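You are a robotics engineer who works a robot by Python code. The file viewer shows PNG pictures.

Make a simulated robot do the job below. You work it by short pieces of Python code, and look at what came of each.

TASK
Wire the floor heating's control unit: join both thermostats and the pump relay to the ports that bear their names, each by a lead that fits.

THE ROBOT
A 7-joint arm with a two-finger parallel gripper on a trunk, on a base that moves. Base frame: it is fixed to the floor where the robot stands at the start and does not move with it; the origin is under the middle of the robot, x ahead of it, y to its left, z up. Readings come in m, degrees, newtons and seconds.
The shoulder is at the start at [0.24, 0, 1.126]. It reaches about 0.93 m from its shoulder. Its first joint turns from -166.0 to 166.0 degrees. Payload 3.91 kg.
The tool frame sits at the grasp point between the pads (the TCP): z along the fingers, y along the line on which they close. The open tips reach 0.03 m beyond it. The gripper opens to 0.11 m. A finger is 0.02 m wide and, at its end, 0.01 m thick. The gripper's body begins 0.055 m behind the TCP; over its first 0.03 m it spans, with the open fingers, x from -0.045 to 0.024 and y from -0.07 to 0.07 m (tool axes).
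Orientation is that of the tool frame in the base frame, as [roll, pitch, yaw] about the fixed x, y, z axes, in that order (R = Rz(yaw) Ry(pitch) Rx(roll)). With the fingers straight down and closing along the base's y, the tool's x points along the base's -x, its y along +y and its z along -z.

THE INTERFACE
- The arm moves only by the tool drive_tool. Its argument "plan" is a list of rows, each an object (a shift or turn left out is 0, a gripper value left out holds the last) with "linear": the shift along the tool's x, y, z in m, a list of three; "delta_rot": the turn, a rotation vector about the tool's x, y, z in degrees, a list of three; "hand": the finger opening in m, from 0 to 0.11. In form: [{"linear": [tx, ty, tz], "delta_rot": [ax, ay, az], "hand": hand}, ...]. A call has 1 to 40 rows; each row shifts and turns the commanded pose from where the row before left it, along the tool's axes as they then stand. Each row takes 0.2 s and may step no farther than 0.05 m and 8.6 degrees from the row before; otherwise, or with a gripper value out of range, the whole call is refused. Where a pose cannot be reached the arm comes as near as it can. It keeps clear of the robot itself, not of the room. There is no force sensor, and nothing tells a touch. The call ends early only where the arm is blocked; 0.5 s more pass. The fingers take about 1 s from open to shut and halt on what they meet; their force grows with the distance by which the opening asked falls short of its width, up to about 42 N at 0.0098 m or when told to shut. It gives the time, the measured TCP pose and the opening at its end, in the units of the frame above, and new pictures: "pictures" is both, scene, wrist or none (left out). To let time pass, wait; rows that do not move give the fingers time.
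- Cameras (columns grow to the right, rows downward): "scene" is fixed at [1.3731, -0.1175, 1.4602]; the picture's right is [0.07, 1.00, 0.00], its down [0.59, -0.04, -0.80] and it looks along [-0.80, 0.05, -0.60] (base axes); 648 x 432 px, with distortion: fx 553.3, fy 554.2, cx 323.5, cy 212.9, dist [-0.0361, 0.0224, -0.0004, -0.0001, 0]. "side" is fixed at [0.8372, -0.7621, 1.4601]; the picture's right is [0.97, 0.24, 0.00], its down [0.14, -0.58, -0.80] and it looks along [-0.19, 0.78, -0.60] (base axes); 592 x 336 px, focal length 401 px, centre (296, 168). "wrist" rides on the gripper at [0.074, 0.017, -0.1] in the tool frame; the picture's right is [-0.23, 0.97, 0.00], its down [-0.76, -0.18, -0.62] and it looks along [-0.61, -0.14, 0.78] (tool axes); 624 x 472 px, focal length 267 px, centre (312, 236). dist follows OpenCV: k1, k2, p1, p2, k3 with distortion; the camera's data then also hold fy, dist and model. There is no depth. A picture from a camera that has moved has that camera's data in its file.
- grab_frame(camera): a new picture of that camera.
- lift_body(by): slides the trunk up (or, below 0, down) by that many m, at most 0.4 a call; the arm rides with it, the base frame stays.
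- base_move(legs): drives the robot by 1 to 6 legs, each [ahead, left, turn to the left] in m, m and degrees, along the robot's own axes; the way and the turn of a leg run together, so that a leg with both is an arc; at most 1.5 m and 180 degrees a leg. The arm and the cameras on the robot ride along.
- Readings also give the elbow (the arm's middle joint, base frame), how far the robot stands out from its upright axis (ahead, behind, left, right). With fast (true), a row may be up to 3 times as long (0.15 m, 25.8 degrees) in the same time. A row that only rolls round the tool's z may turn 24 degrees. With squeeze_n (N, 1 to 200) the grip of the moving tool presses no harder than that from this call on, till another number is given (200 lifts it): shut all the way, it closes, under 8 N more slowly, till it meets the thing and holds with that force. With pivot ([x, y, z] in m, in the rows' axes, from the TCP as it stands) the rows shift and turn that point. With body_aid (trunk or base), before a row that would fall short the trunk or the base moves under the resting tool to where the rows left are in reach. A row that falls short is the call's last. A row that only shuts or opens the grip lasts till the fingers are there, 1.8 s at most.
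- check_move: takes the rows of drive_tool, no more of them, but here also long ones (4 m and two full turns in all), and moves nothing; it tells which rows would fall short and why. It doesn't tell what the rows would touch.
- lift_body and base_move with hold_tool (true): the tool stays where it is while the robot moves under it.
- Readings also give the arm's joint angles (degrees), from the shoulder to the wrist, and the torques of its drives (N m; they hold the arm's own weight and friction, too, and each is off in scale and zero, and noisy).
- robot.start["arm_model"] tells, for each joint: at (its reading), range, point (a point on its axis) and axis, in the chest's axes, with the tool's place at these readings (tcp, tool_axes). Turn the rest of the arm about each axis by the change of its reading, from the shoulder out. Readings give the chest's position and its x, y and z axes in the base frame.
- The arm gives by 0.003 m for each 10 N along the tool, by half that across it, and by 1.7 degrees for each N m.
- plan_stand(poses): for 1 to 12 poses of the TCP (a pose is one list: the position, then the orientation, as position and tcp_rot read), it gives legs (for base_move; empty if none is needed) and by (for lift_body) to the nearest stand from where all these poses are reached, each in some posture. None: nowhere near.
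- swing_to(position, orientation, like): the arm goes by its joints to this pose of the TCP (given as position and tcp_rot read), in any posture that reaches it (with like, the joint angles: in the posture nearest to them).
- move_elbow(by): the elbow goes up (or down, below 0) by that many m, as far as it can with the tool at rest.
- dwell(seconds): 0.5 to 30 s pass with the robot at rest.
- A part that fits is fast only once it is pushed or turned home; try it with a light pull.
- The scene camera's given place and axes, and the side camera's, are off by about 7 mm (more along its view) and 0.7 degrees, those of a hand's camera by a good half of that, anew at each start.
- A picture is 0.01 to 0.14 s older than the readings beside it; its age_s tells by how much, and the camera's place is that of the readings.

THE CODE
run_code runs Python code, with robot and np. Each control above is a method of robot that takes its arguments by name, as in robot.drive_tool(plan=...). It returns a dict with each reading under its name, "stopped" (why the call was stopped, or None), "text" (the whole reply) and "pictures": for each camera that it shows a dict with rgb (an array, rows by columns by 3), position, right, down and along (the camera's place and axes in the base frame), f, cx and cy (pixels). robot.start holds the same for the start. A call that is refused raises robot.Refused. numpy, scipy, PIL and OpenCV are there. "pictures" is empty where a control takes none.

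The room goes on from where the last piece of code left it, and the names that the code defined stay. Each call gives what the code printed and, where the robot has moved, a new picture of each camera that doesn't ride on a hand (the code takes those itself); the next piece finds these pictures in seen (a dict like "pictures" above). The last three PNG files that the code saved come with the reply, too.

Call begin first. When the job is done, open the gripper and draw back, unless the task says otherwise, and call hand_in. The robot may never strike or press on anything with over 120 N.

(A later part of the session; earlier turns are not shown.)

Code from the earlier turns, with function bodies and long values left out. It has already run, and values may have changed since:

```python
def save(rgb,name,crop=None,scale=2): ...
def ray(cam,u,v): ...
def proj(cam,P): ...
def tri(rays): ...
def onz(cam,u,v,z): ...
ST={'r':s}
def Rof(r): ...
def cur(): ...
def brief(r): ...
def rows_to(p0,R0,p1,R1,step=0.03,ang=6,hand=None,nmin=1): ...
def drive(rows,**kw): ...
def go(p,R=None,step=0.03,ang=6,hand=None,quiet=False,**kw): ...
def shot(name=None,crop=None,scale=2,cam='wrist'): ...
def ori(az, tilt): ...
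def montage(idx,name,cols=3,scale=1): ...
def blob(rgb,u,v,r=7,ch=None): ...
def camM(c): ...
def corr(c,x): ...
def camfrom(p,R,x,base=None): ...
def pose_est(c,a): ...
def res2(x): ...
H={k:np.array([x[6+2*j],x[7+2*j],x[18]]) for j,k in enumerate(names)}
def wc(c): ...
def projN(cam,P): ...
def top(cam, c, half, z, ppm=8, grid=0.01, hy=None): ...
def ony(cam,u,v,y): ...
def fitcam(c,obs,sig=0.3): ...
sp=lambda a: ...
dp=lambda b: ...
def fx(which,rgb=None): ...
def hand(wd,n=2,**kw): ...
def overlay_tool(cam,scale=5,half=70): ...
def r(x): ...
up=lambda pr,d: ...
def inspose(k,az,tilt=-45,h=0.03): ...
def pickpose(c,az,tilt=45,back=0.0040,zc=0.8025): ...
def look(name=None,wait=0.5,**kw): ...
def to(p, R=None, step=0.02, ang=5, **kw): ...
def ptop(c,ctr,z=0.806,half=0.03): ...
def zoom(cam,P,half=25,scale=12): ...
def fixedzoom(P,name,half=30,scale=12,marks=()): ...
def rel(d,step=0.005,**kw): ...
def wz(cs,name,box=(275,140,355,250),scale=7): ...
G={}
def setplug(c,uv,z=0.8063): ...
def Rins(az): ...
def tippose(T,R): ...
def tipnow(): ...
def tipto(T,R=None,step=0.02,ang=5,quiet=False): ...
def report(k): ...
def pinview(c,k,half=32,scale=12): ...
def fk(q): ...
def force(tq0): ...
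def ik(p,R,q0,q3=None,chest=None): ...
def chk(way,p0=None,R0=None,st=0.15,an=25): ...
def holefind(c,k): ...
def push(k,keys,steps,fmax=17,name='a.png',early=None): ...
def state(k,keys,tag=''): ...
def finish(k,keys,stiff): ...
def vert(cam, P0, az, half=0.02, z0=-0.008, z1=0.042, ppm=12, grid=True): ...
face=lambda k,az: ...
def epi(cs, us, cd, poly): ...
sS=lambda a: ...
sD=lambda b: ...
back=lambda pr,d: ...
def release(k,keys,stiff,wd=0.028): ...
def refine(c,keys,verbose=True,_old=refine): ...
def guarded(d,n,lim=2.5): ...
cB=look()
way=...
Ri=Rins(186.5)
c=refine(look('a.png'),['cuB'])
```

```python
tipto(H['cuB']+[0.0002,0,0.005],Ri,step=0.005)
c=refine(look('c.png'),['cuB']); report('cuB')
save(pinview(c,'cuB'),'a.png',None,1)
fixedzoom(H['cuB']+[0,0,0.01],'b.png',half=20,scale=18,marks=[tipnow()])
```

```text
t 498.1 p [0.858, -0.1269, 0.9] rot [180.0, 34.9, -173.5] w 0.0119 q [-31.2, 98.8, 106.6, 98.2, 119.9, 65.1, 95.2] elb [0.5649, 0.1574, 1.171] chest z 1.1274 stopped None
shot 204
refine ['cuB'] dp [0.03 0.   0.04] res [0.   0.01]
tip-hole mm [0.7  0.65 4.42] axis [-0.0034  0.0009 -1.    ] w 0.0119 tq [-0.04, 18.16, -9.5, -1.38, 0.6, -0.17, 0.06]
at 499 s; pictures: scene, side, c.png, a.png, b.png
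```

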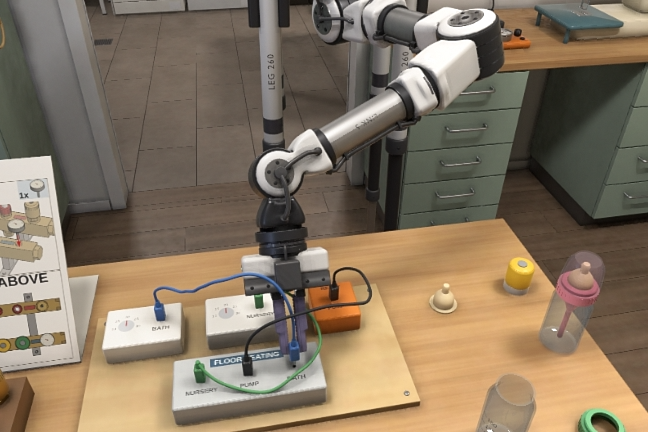

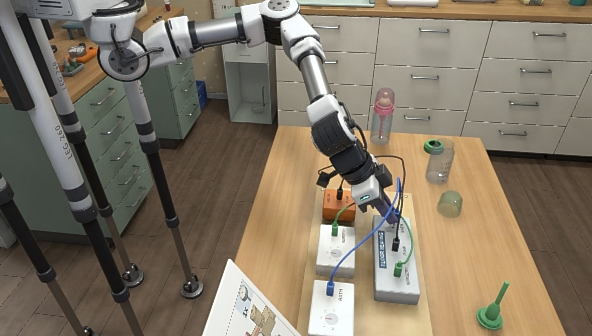

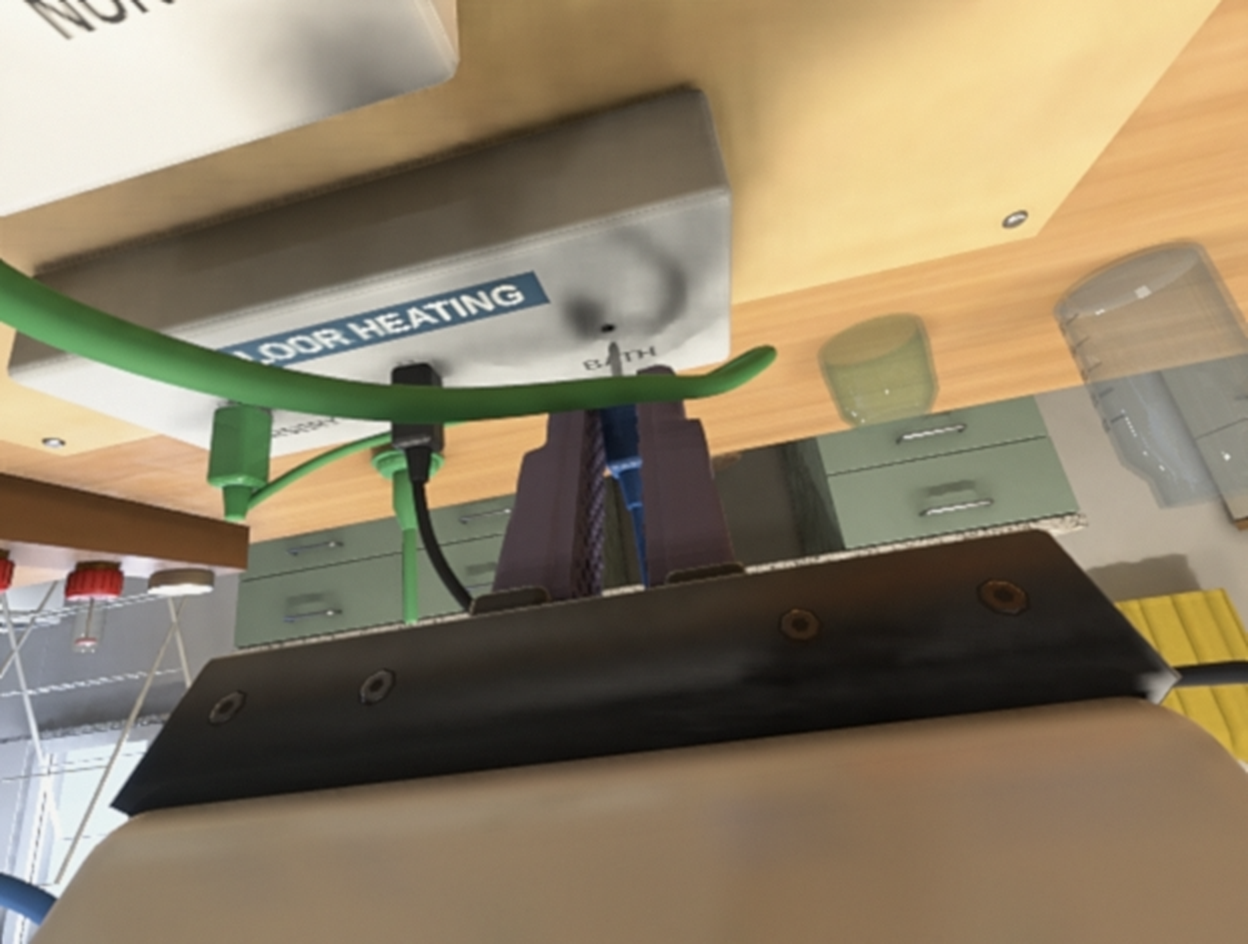

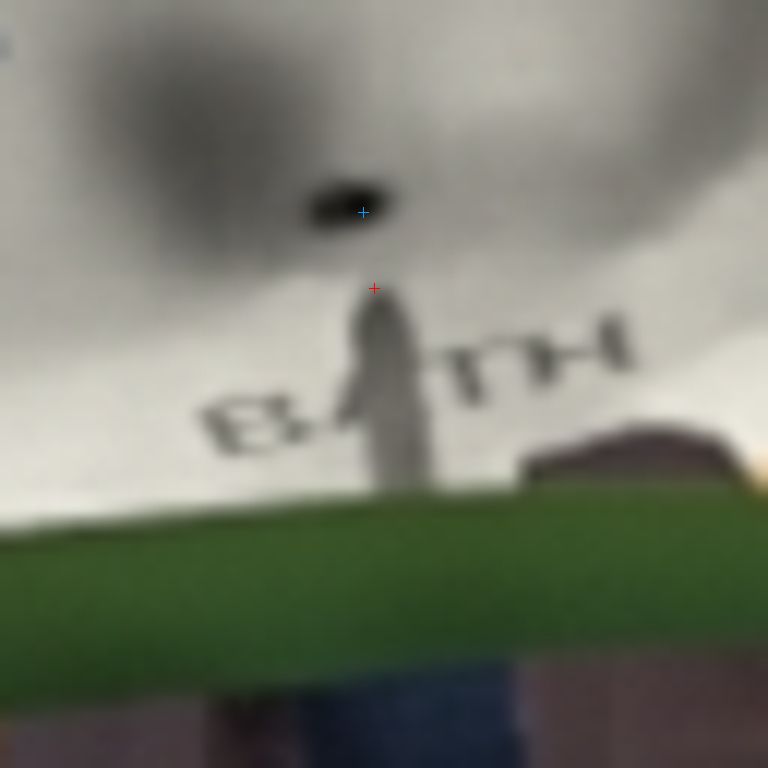

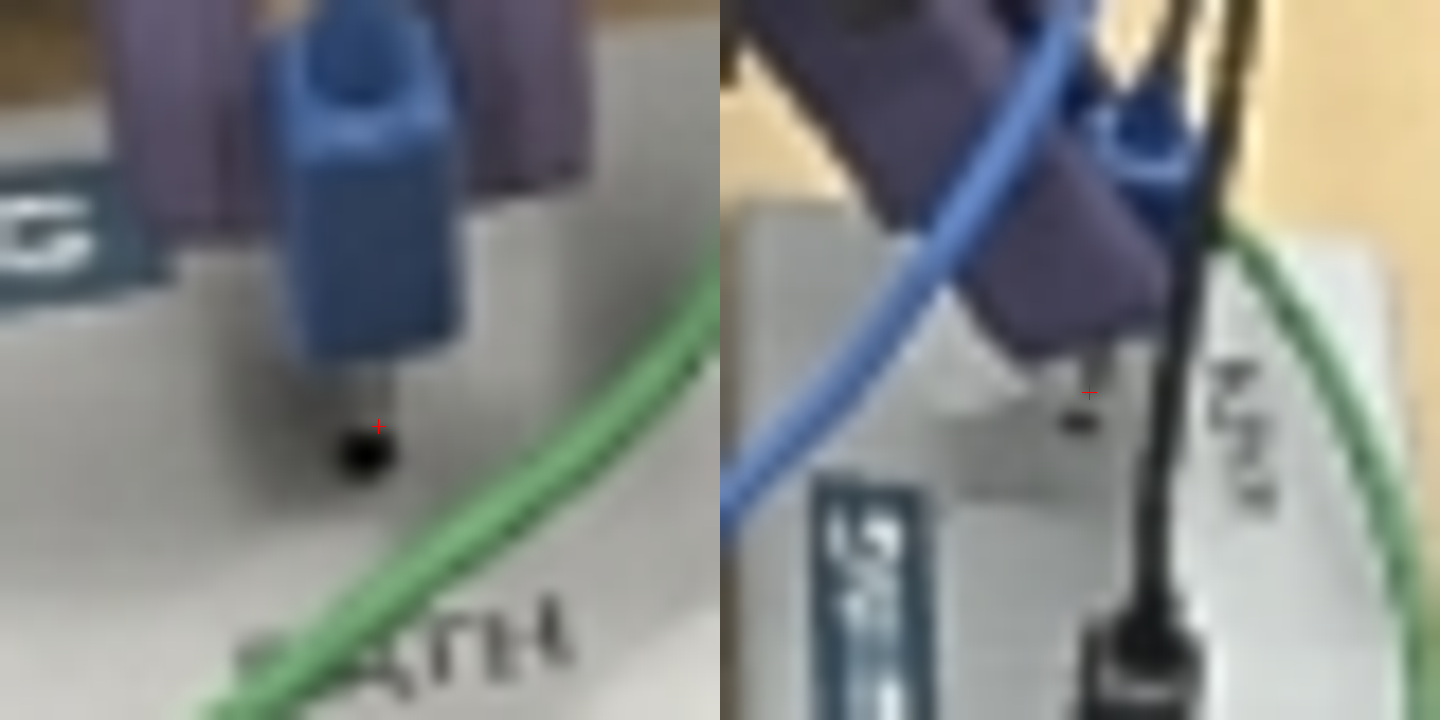

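```python
tipto(H['cuB']+[0.0001,-0.0001,0.0022],None,step=0.002,quiet=True)
c=refine(look(),['cuB']); report('cuB'); G['tq0']=np.array(ST['r']['joint torques']); save(pinview(c,'cuB'),'b.png',None,1)
d=H['cuB']+[0.0001,-0.0001,0]-tipnow(); d[2]=-0.0015
rel(d*[0.6,0.6,1],0.001)
c=push('cuB',[],[0.002,0.002,0.003,0.003,0.003,0.003,0.002,0.002,0.002,0.002,0.002,0.002])
save(fx('scene')['rgb'],'c.png',(130,190,410,420),4.5)
```

```text
shot 205
refine ['cuB'] dp [-0.29 -0.1  -0.46] res [-0.02 -0.05]
tip-hole mm [ 0.31 -0.24  1.98] axis [-0.0022  0.0005 -1.    ] w 0.0119 tq [-0.31, 18.14, -9.54, -1.36, 0.6, -0.19, 0.1]
shot 206
  cmd 2.0 tip-hole [-0.12 -0.16 -1.98] F [-0.2 -0.  -0.4] ax [-0.003  0.002] w 0.0119
shot 207
  cmd 2.0 tip-hole [-0.34  1.18 -2.38] F [0.  0.9 0.2] ax [-0.001  0.003] w 0.0119
shot 208
  cmd 3.0 tip-hole [-0.77  0.57 -4.28] F [-0.4  0.6  3.2] ax [0.001 0.001] w 0.0119
shot 209
  cmd 3.0 tip-hole [-0.02  0.22 -7.71] F [-0.4  0.7  3.4] ax [0.006 0.002] w 0.0119
shot 210
  cmd 3.0 tip-hole [ 0.75  0.67 -8.57] F [-1.9  1.1  5.4] ax [0.005 0.004] w 0.0119
shot 211
  cmd 3.0 tip-hole [ 0.11  0.66 -9.23] F [-0.8  1.2  9.3] ax [0.012 0.004] w 0.0119
shot 212
  cmd 2.0 tip-hole [  0.22   1.14 -10.23] F [-0.7  1.2 11. ] ax [0.014 0.004] w 0.0119
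shot 213
  cmd 2.0 tip-hole [  0.08   0.63 -13.67] F [-0.5  1.4  9.3] ax [0.012 0.003] w 0.0119
shot 214
  cmd 2.0 tip-hole [  0.57  -0.4  -14.34] F [-0.4  1.1  9.4] ax [0.013 0.004] w 0.0119
shot 215
  cmd 2.0 tip-hole [  0.22  -0.35 -14.56] F [-0.5  1.5 11.8] ax [0.015 0.004] w 0.0119
shot 216
  cmd 2.0 tip-hole [  0.04  -0.55 -14.13] F [-1.2  1.8 15.7] ax [0.018 0.003] w 0.0119
shot 217
  cmd 2.0 tip-hole [  0.07  -0.33 -14.49] F [-1.1  2.1 19.2] ax [0.021 0.004] w 0.0119
at 517 s; pictures: scene, side, b.png, a.png, c.png
```

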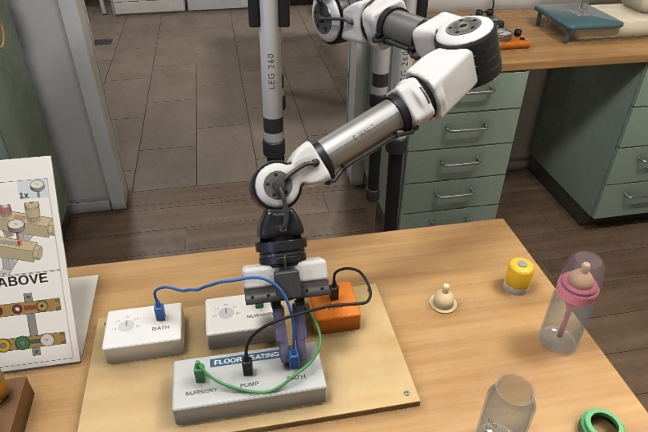

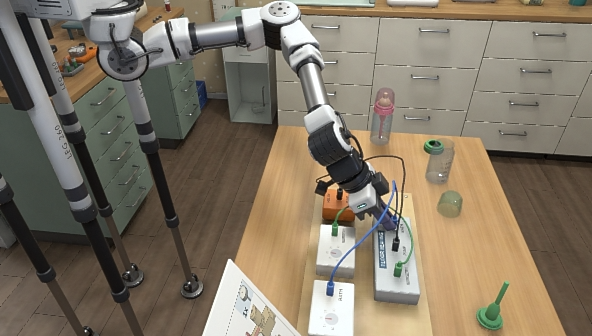

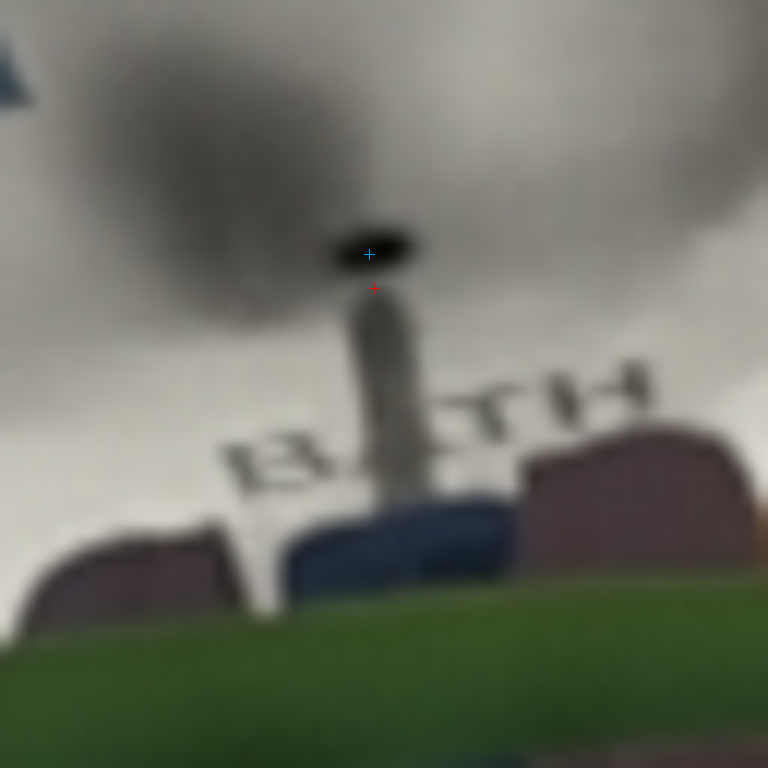

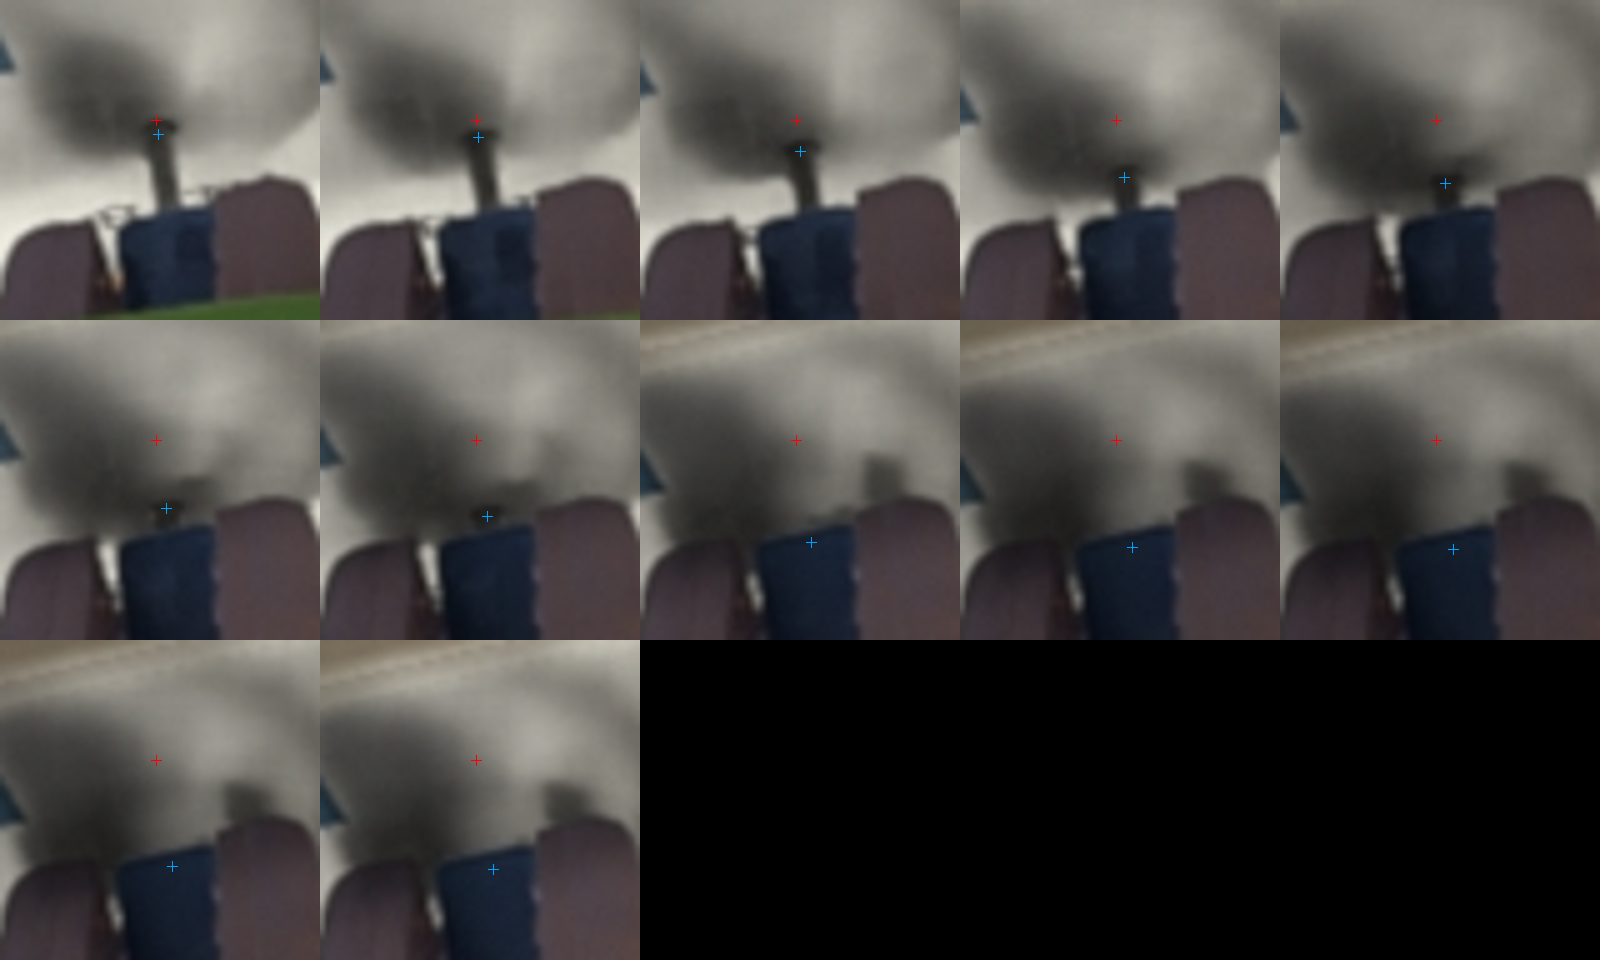

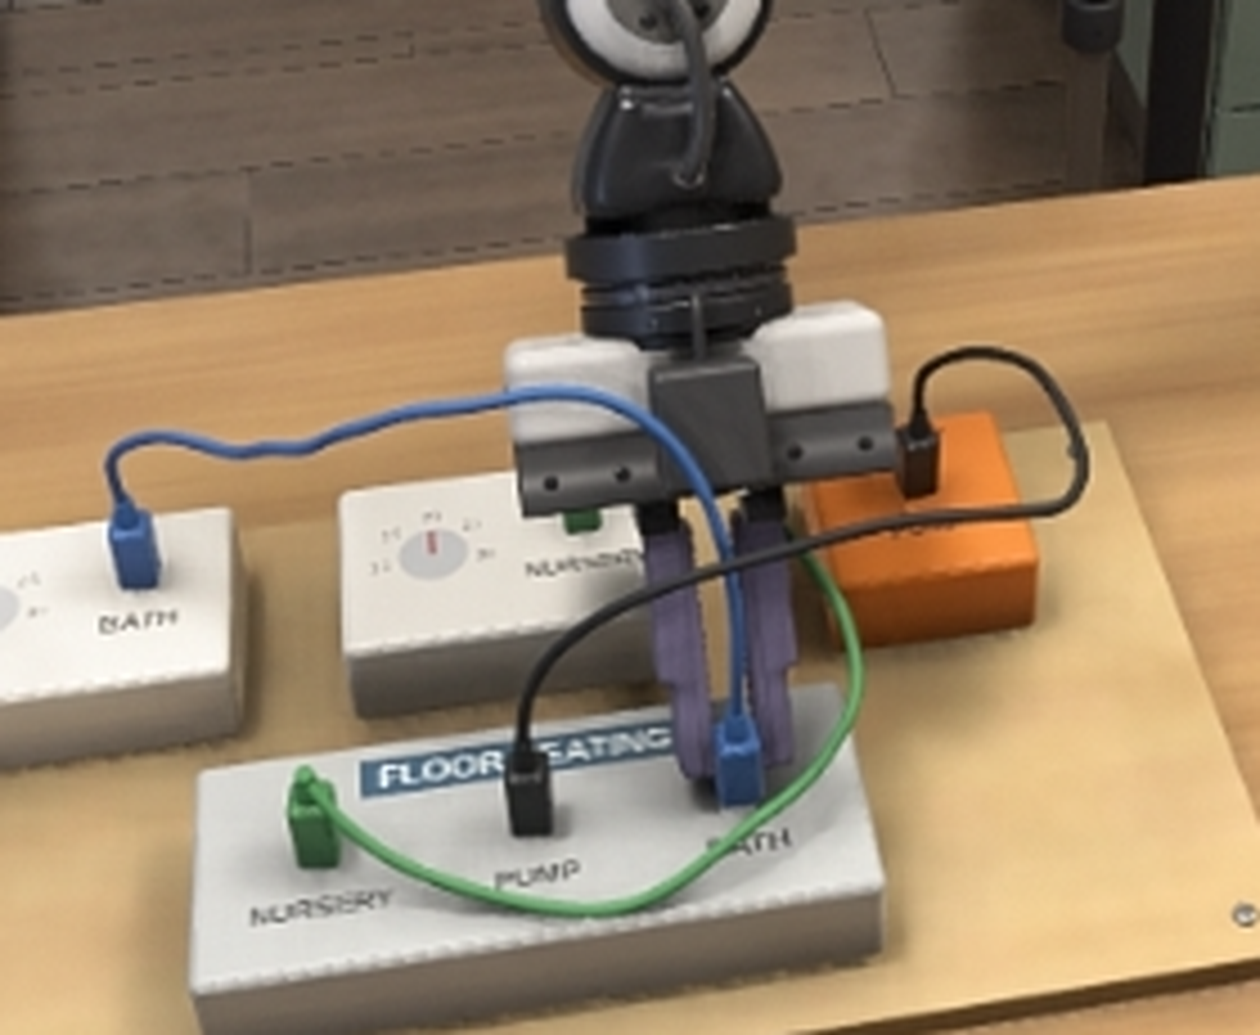

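```python
c=release('cuB',[],2.0,wd=0.026)
ok=guarded([-0.030,-0.002,0.030],4,3)
c=look('a.png')
save(fx('scene')['rgb'],'b.png',(130,190,410,420),4.5); save(fx('side')['rgb'],'c.png',(270,110,460,316),4.5)
```

```text
shot 218
   unload tip-hole [  0.34  -0.48 -14.25] F [-0.5  1.4  8.4]
shot 219
   pull tip-hole [  0.39  -0.48 -14.25] F [-0.1  1.1  7. ]
shot 220
   pull tip-hole [  0.35  -0.43 -14.46] F [-0.7  1.2  5.8]
shot 221
   pull tip-hole [  0.38  -0.42 -14.43] F [-0.4  1.   3.9]
shot 222
   pull tip-hole [  0.62  -0.53 -14.87] F [0.4 0.5 3.1]
shot 223
   pull tip-hole [  0.18   0.06 -13.84] F [0.  0.2 0.6]
shot 224
   pull tip-hole [  0.13  -0.7  -13.85] F [-0.8  0.3 -2.5]
shot 225
   neutral tip-hole [  0.07  -0.73 -13.93] F [-0.   0.1 -0.4]
width 0.0254
  step F [-0.8  0.3  0.6]
  step F [ 0.8 -0.2 -0.1]
  step F [-0.8  0.3  0.6]
  step F [-0.6  0.4 -0.2]
shot 226
at 530 s; pictures: scene, side, a.png, b.png, c.png
```

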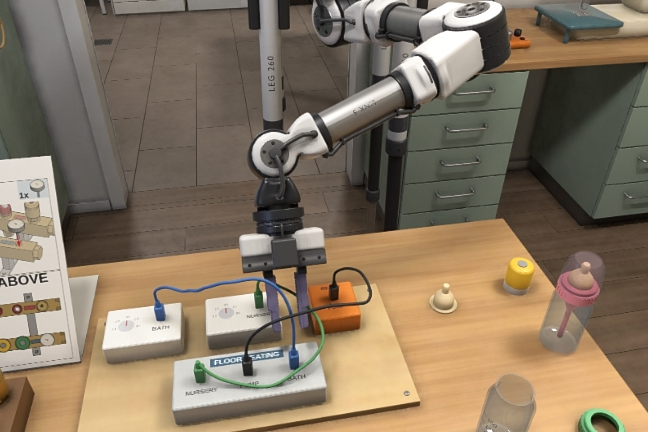

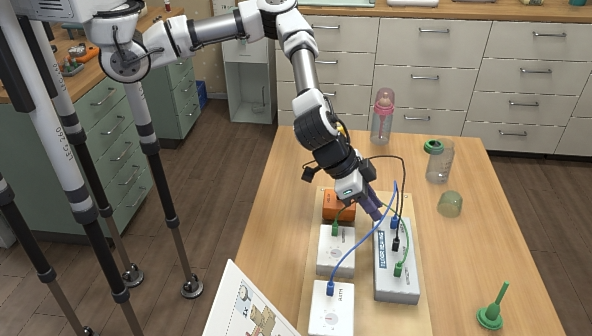

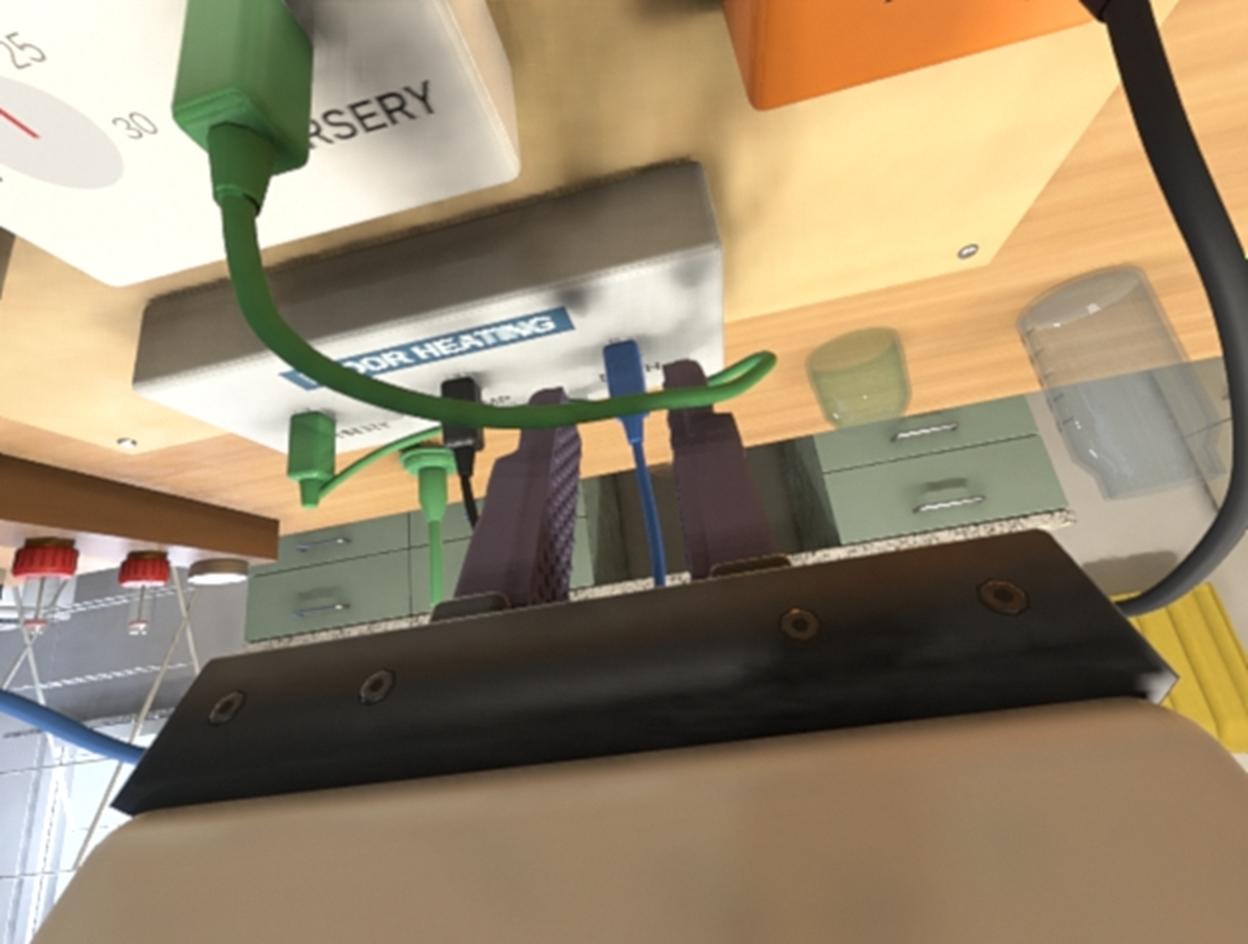

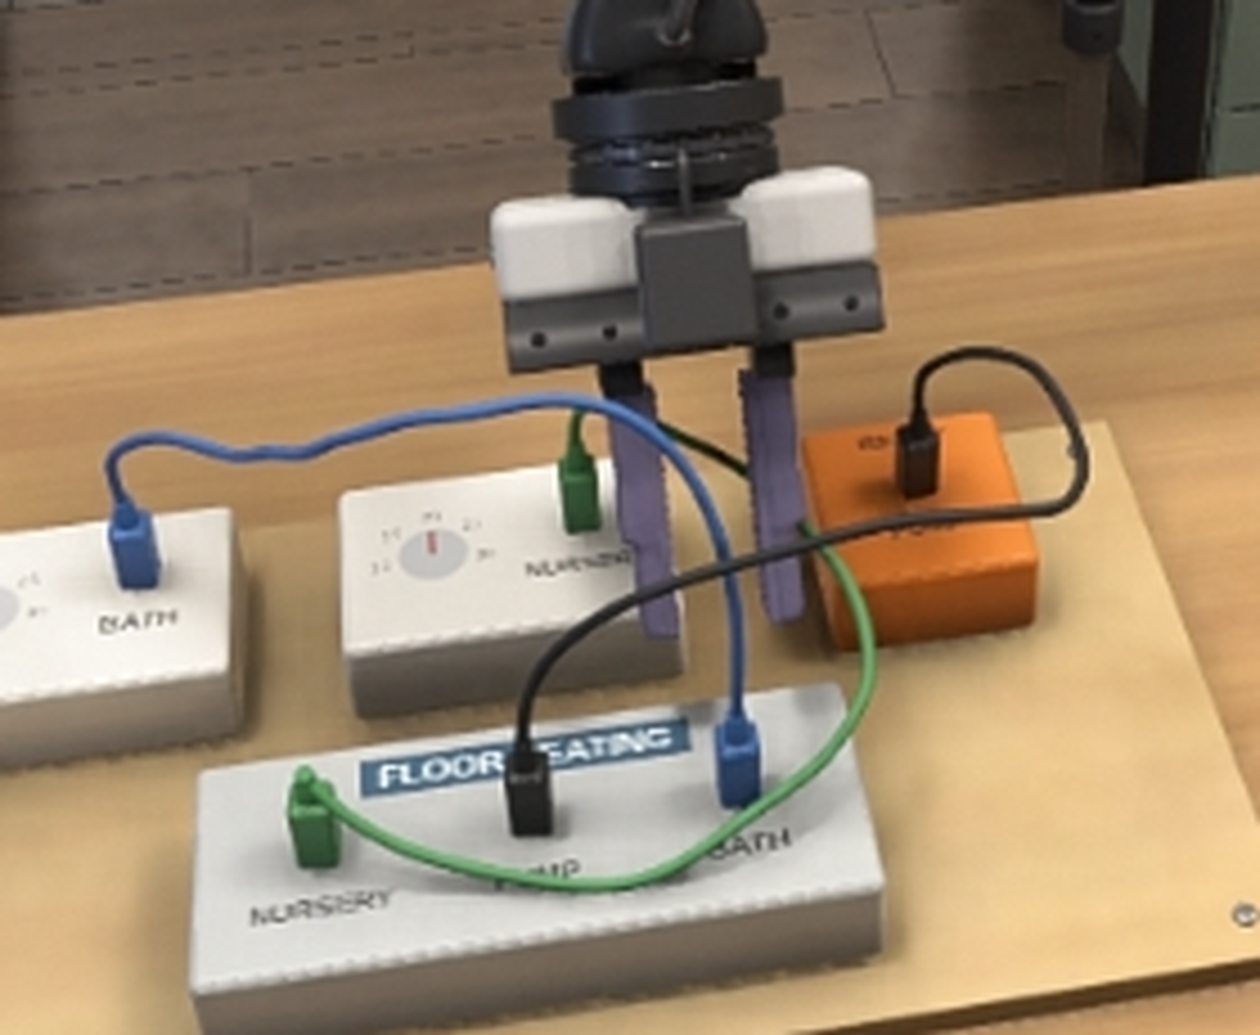

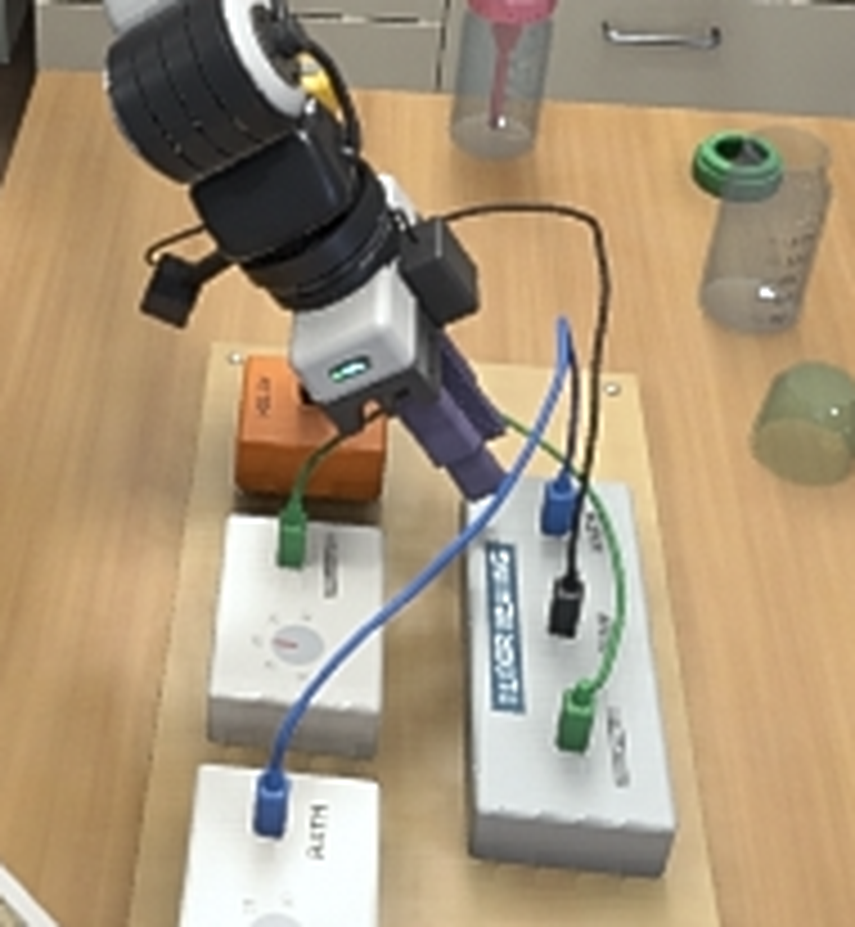

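```python
r=guarded([-0.01,0,0.05],4,3)
print(ST['r']['position'],ST['r']['tcp_rot'] if 'tcp_rot' in ST['r'] else '')
c=look('w1.png')
s=fx('scene'); save(s['rgb'],'s1.png',None,2)
s2=fx('side'); save(s2['rgb'],'s2.png',None,2)
```

```text
step F [ 1.  -0.5 -0.9]
  step F [-1.5  0.7  1.7]
  step F [-0.3 -0.1 -0.8]
  step F [-0.7  0.4  0.6]
[0.8177, -0.1309, 0.9593] [180.0, 35.0, -173.5]
shot 227
at 534 s; pictures: scene, side, w1.png, s1.png, s2.png
```

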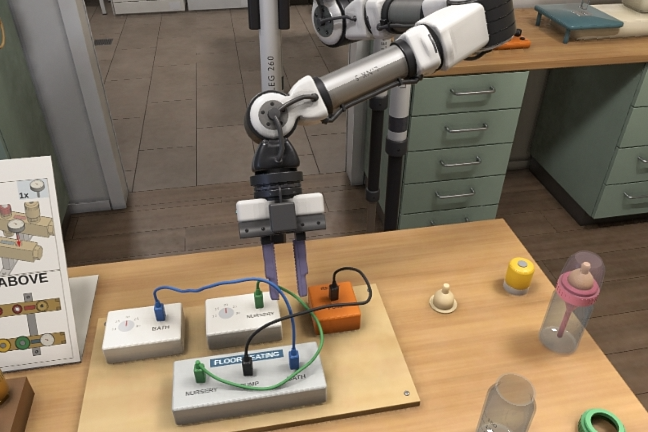

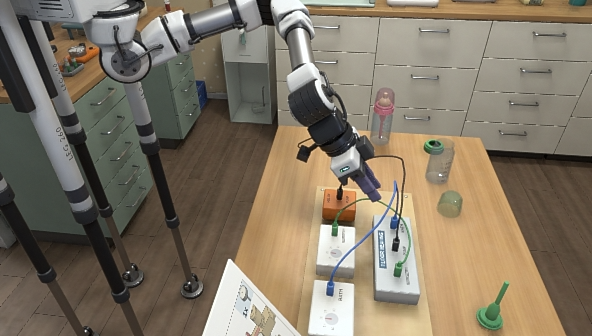

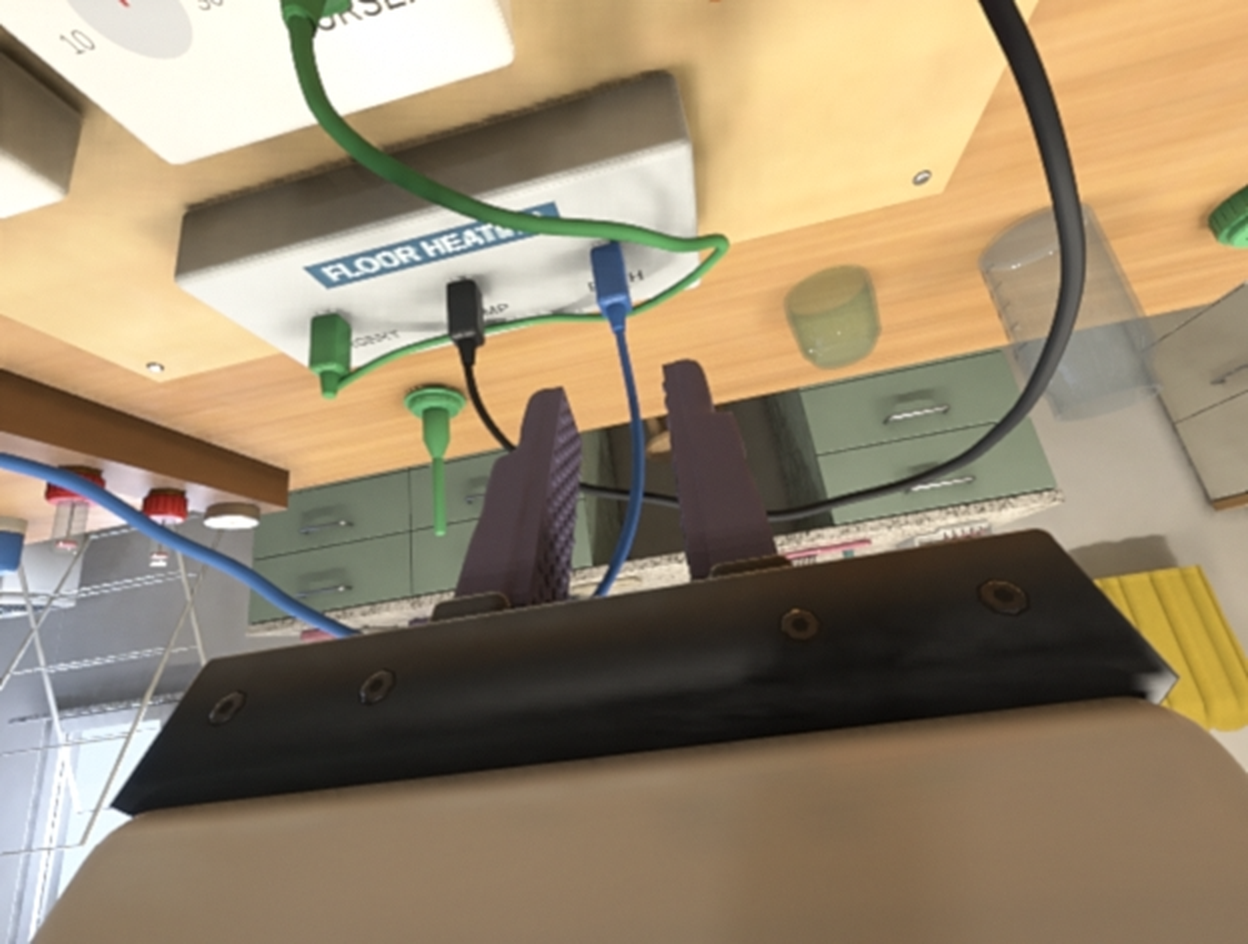

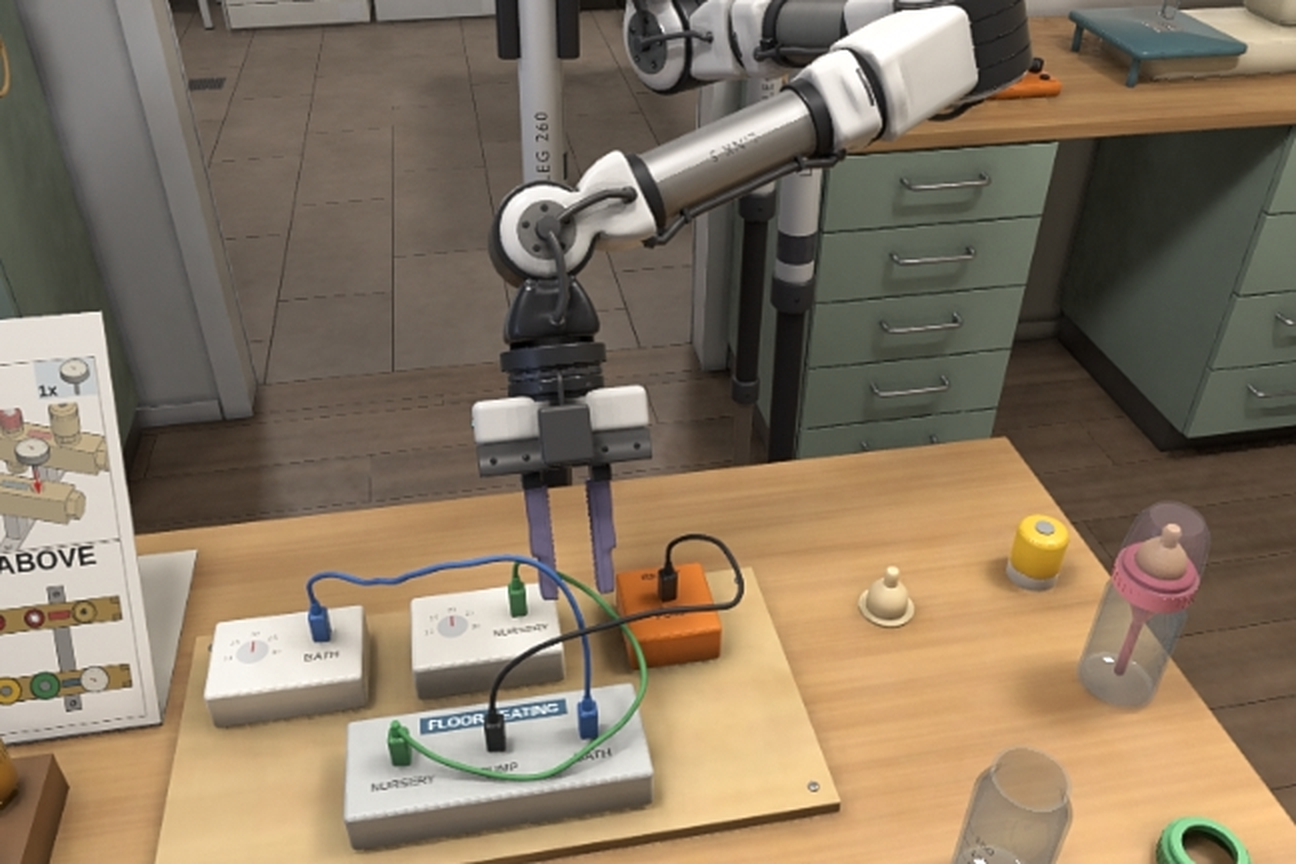

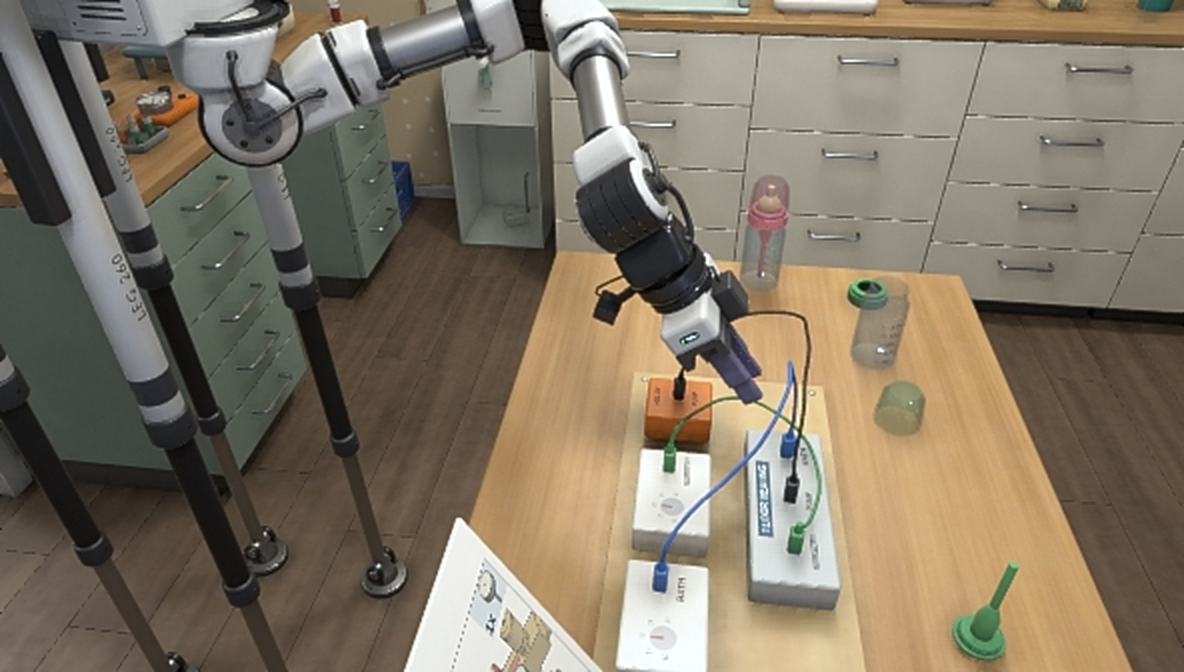

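```python
r=guarded([-0.04,0,0.06],4,3)
print(ST['r']['position'])
r=guarded([-0.05,0,0.04],3,3)
print(ST['r']['position'])
c=look('w1.png')
s=fx('scene'); save(s['rgb'],'s1.png',None,2)
s2=fx('side'); save(s2['rgb'],'s2.png',None,2)
```

```text
step F [-1.4  0.4  0.9]
  step F [-1.8  1.1  1.3]
  step F [ 0.5 -0.3  0.5]
  step F [ 0.7 -0.9 -0.2]
[0.7763, -0.1287, 1.02]
  step F [-1.6  1.4  1.2]
  step F [-0.7  0.7  0.8]
  step F [-0.6 -0.9  1. ]
[0.7281, -0.1295, 1.0613]
shot 228
at 541 s; pictures: scene, side, w1.png, s1.png, s2.png
```

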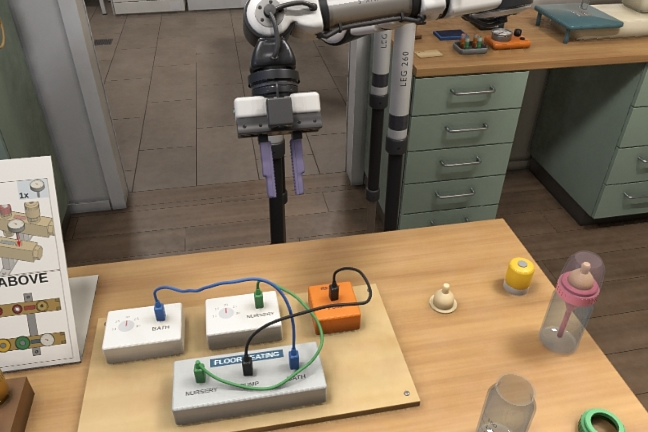

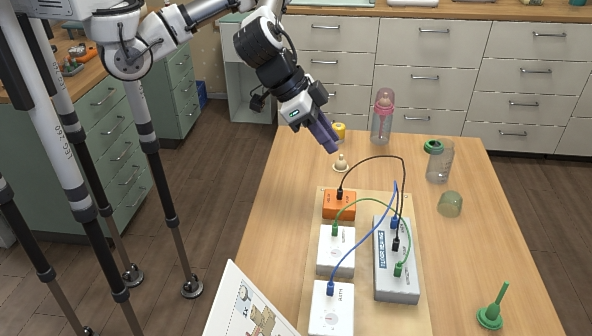

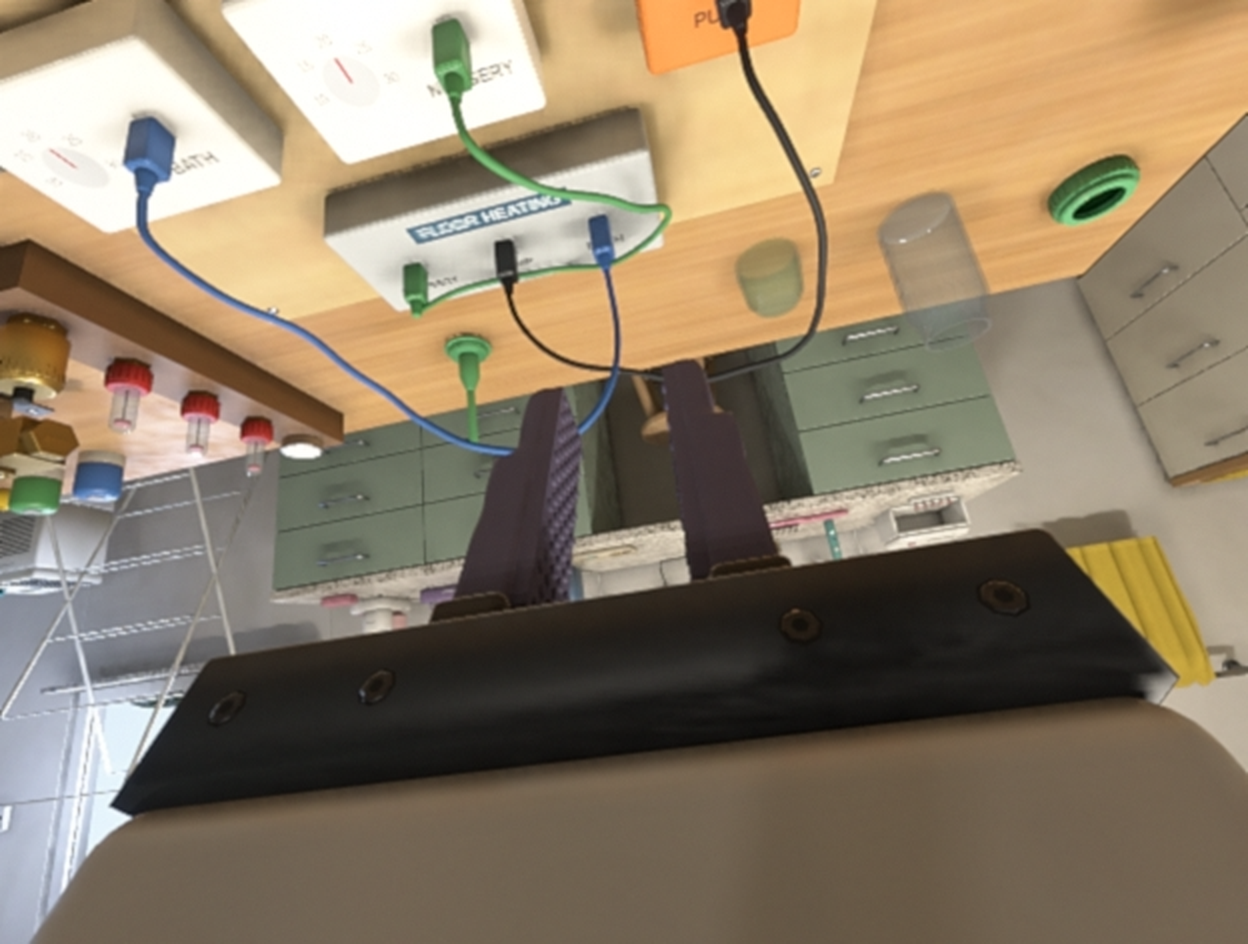

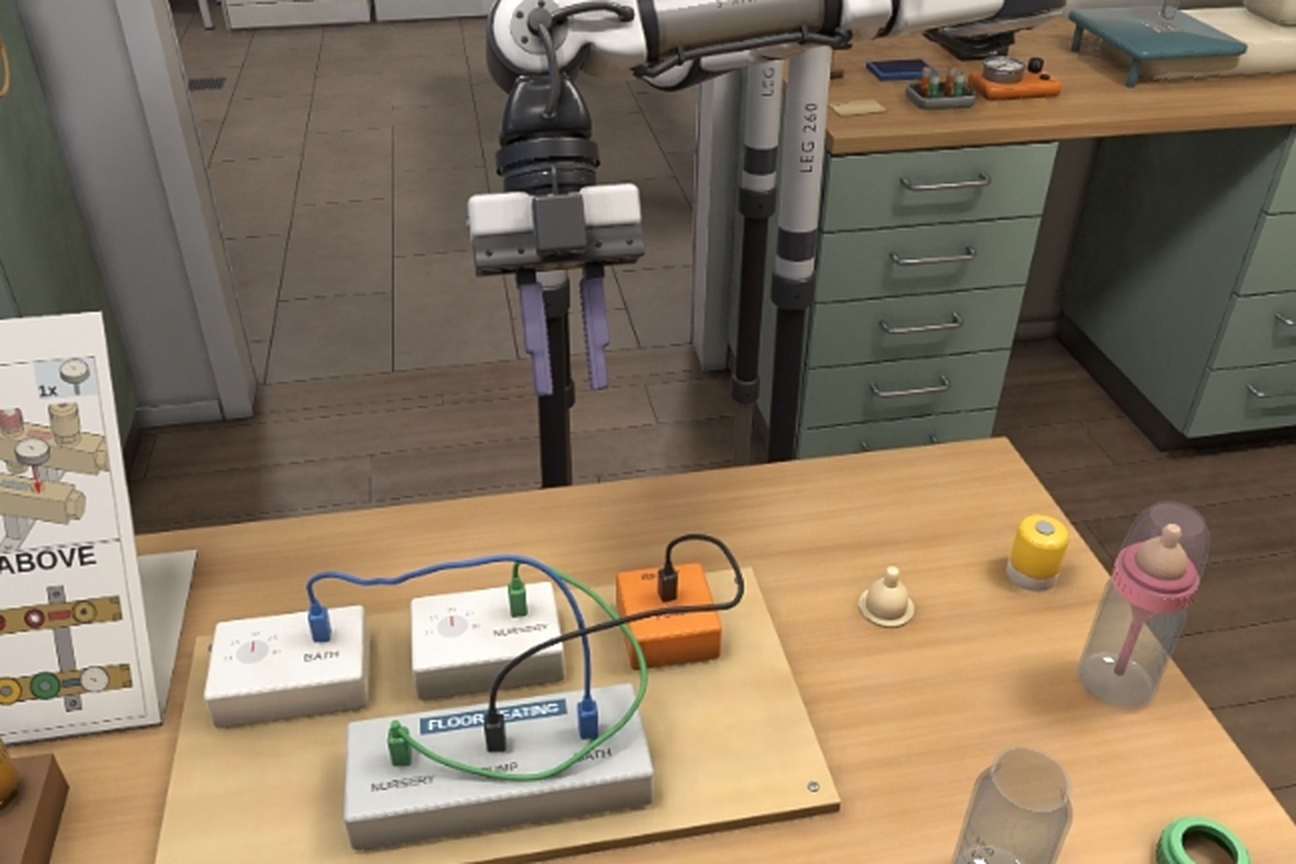

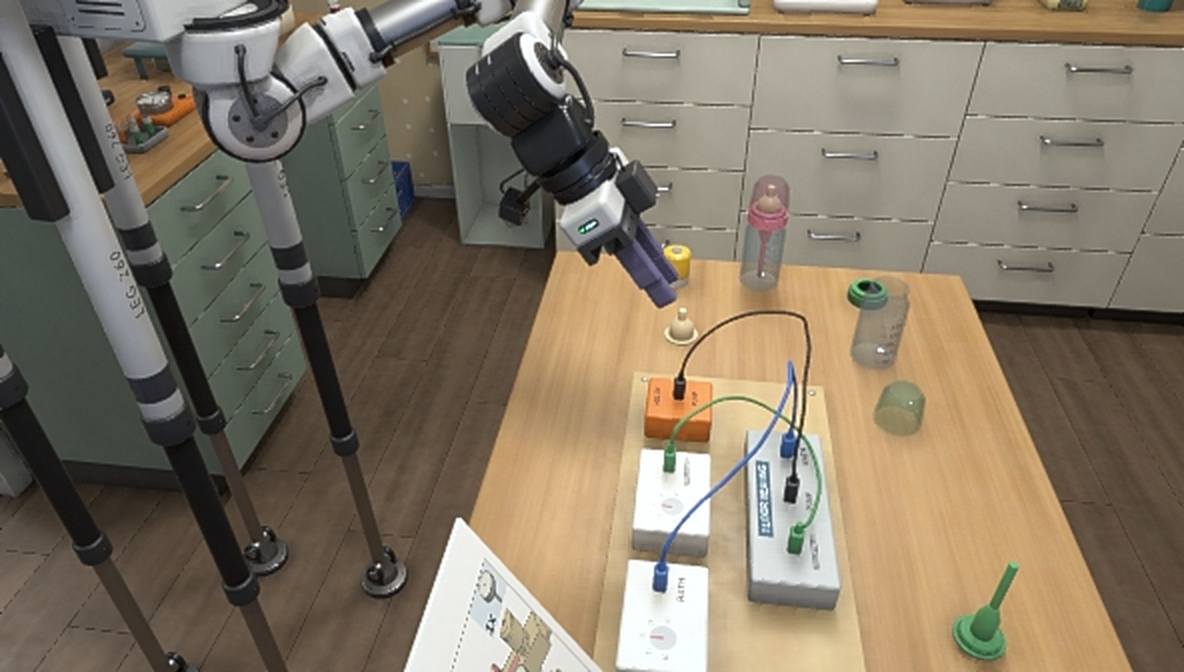

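```python
print(H)
try:
    print(face('cuN',186.5))
except Exception as e: print(e)
```

```text
<lambda> (k, az)
{'bath': array([ 0.7786, -0.3182,  0.848 ]), 'nurs': array([ 0.762 , -0.1742,  0.848 ]), 'relay': array([ 0.7528, -0.0603,  0.848 ]), 'cuN': array([ 0.8923, -0.2478,  0.848 ]), 'cuP': array([ 0.8852, -0.1862,  0.848 ]), 'cuB': array([ 0.8781, -0.1245,  0.848 ])}
[ 0.886  -0.2485  0.848 ]
at 541 s; pictures: none, as the robot has not moved
```

```python
from PIL import Image, ImageDraw
way=[(np.array([0.65,-0.15,1.05]),ori(186.5,-15)),(np.array([0.68,-0.19,0.94]),ori(186.5,-15))]
print(chk(way))
for p,R in way:
    to(p,R)
print(ST['r']['position'],ST['r']['stopped'])
c=look('w1.png')
def strip(c,keys,az,name):
    ims=[]
    for k in keys:
        v=vert(c,face(k,az),az)
        v=np.asarray(v)
        ims.append(v)
    Image.fromarray(np.hstack(ims)).save(name)
strip(c,['bath','nurs','relay'],186.5,'v1.png')
strip(c,['cuN','cuP','cuB'],186.5,'v2.png')
```

```text
2 every row is in reach
True
t 542.9 p [0.6508, -0.1521, 1.0504] rot [179.8, 15.1, -173.7] w 0.0254 q [-40.4, 106.3, 79.3, 122.5, 85.6, 90.2, 89.9] elb [0.5219, 0.1951, 1.2371] chest z 1.1288 stopped None
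t 544.8 p [0.6804, -0.1903, 0.9378] rot [179.8, 15.0, -173.6] w 0.0254 q [-31.4, 99.4, 94.4, 117.4, 98.7, 82.7, 86.3] elb [0.5618, 0.1557, 1.1829] chest z 1.1289 stopped None
[0.6804, -0.1903, 0.9378] None
shot 229
at 545 s; pictures: scene, side, w1.png, v1.png, v2.png
```

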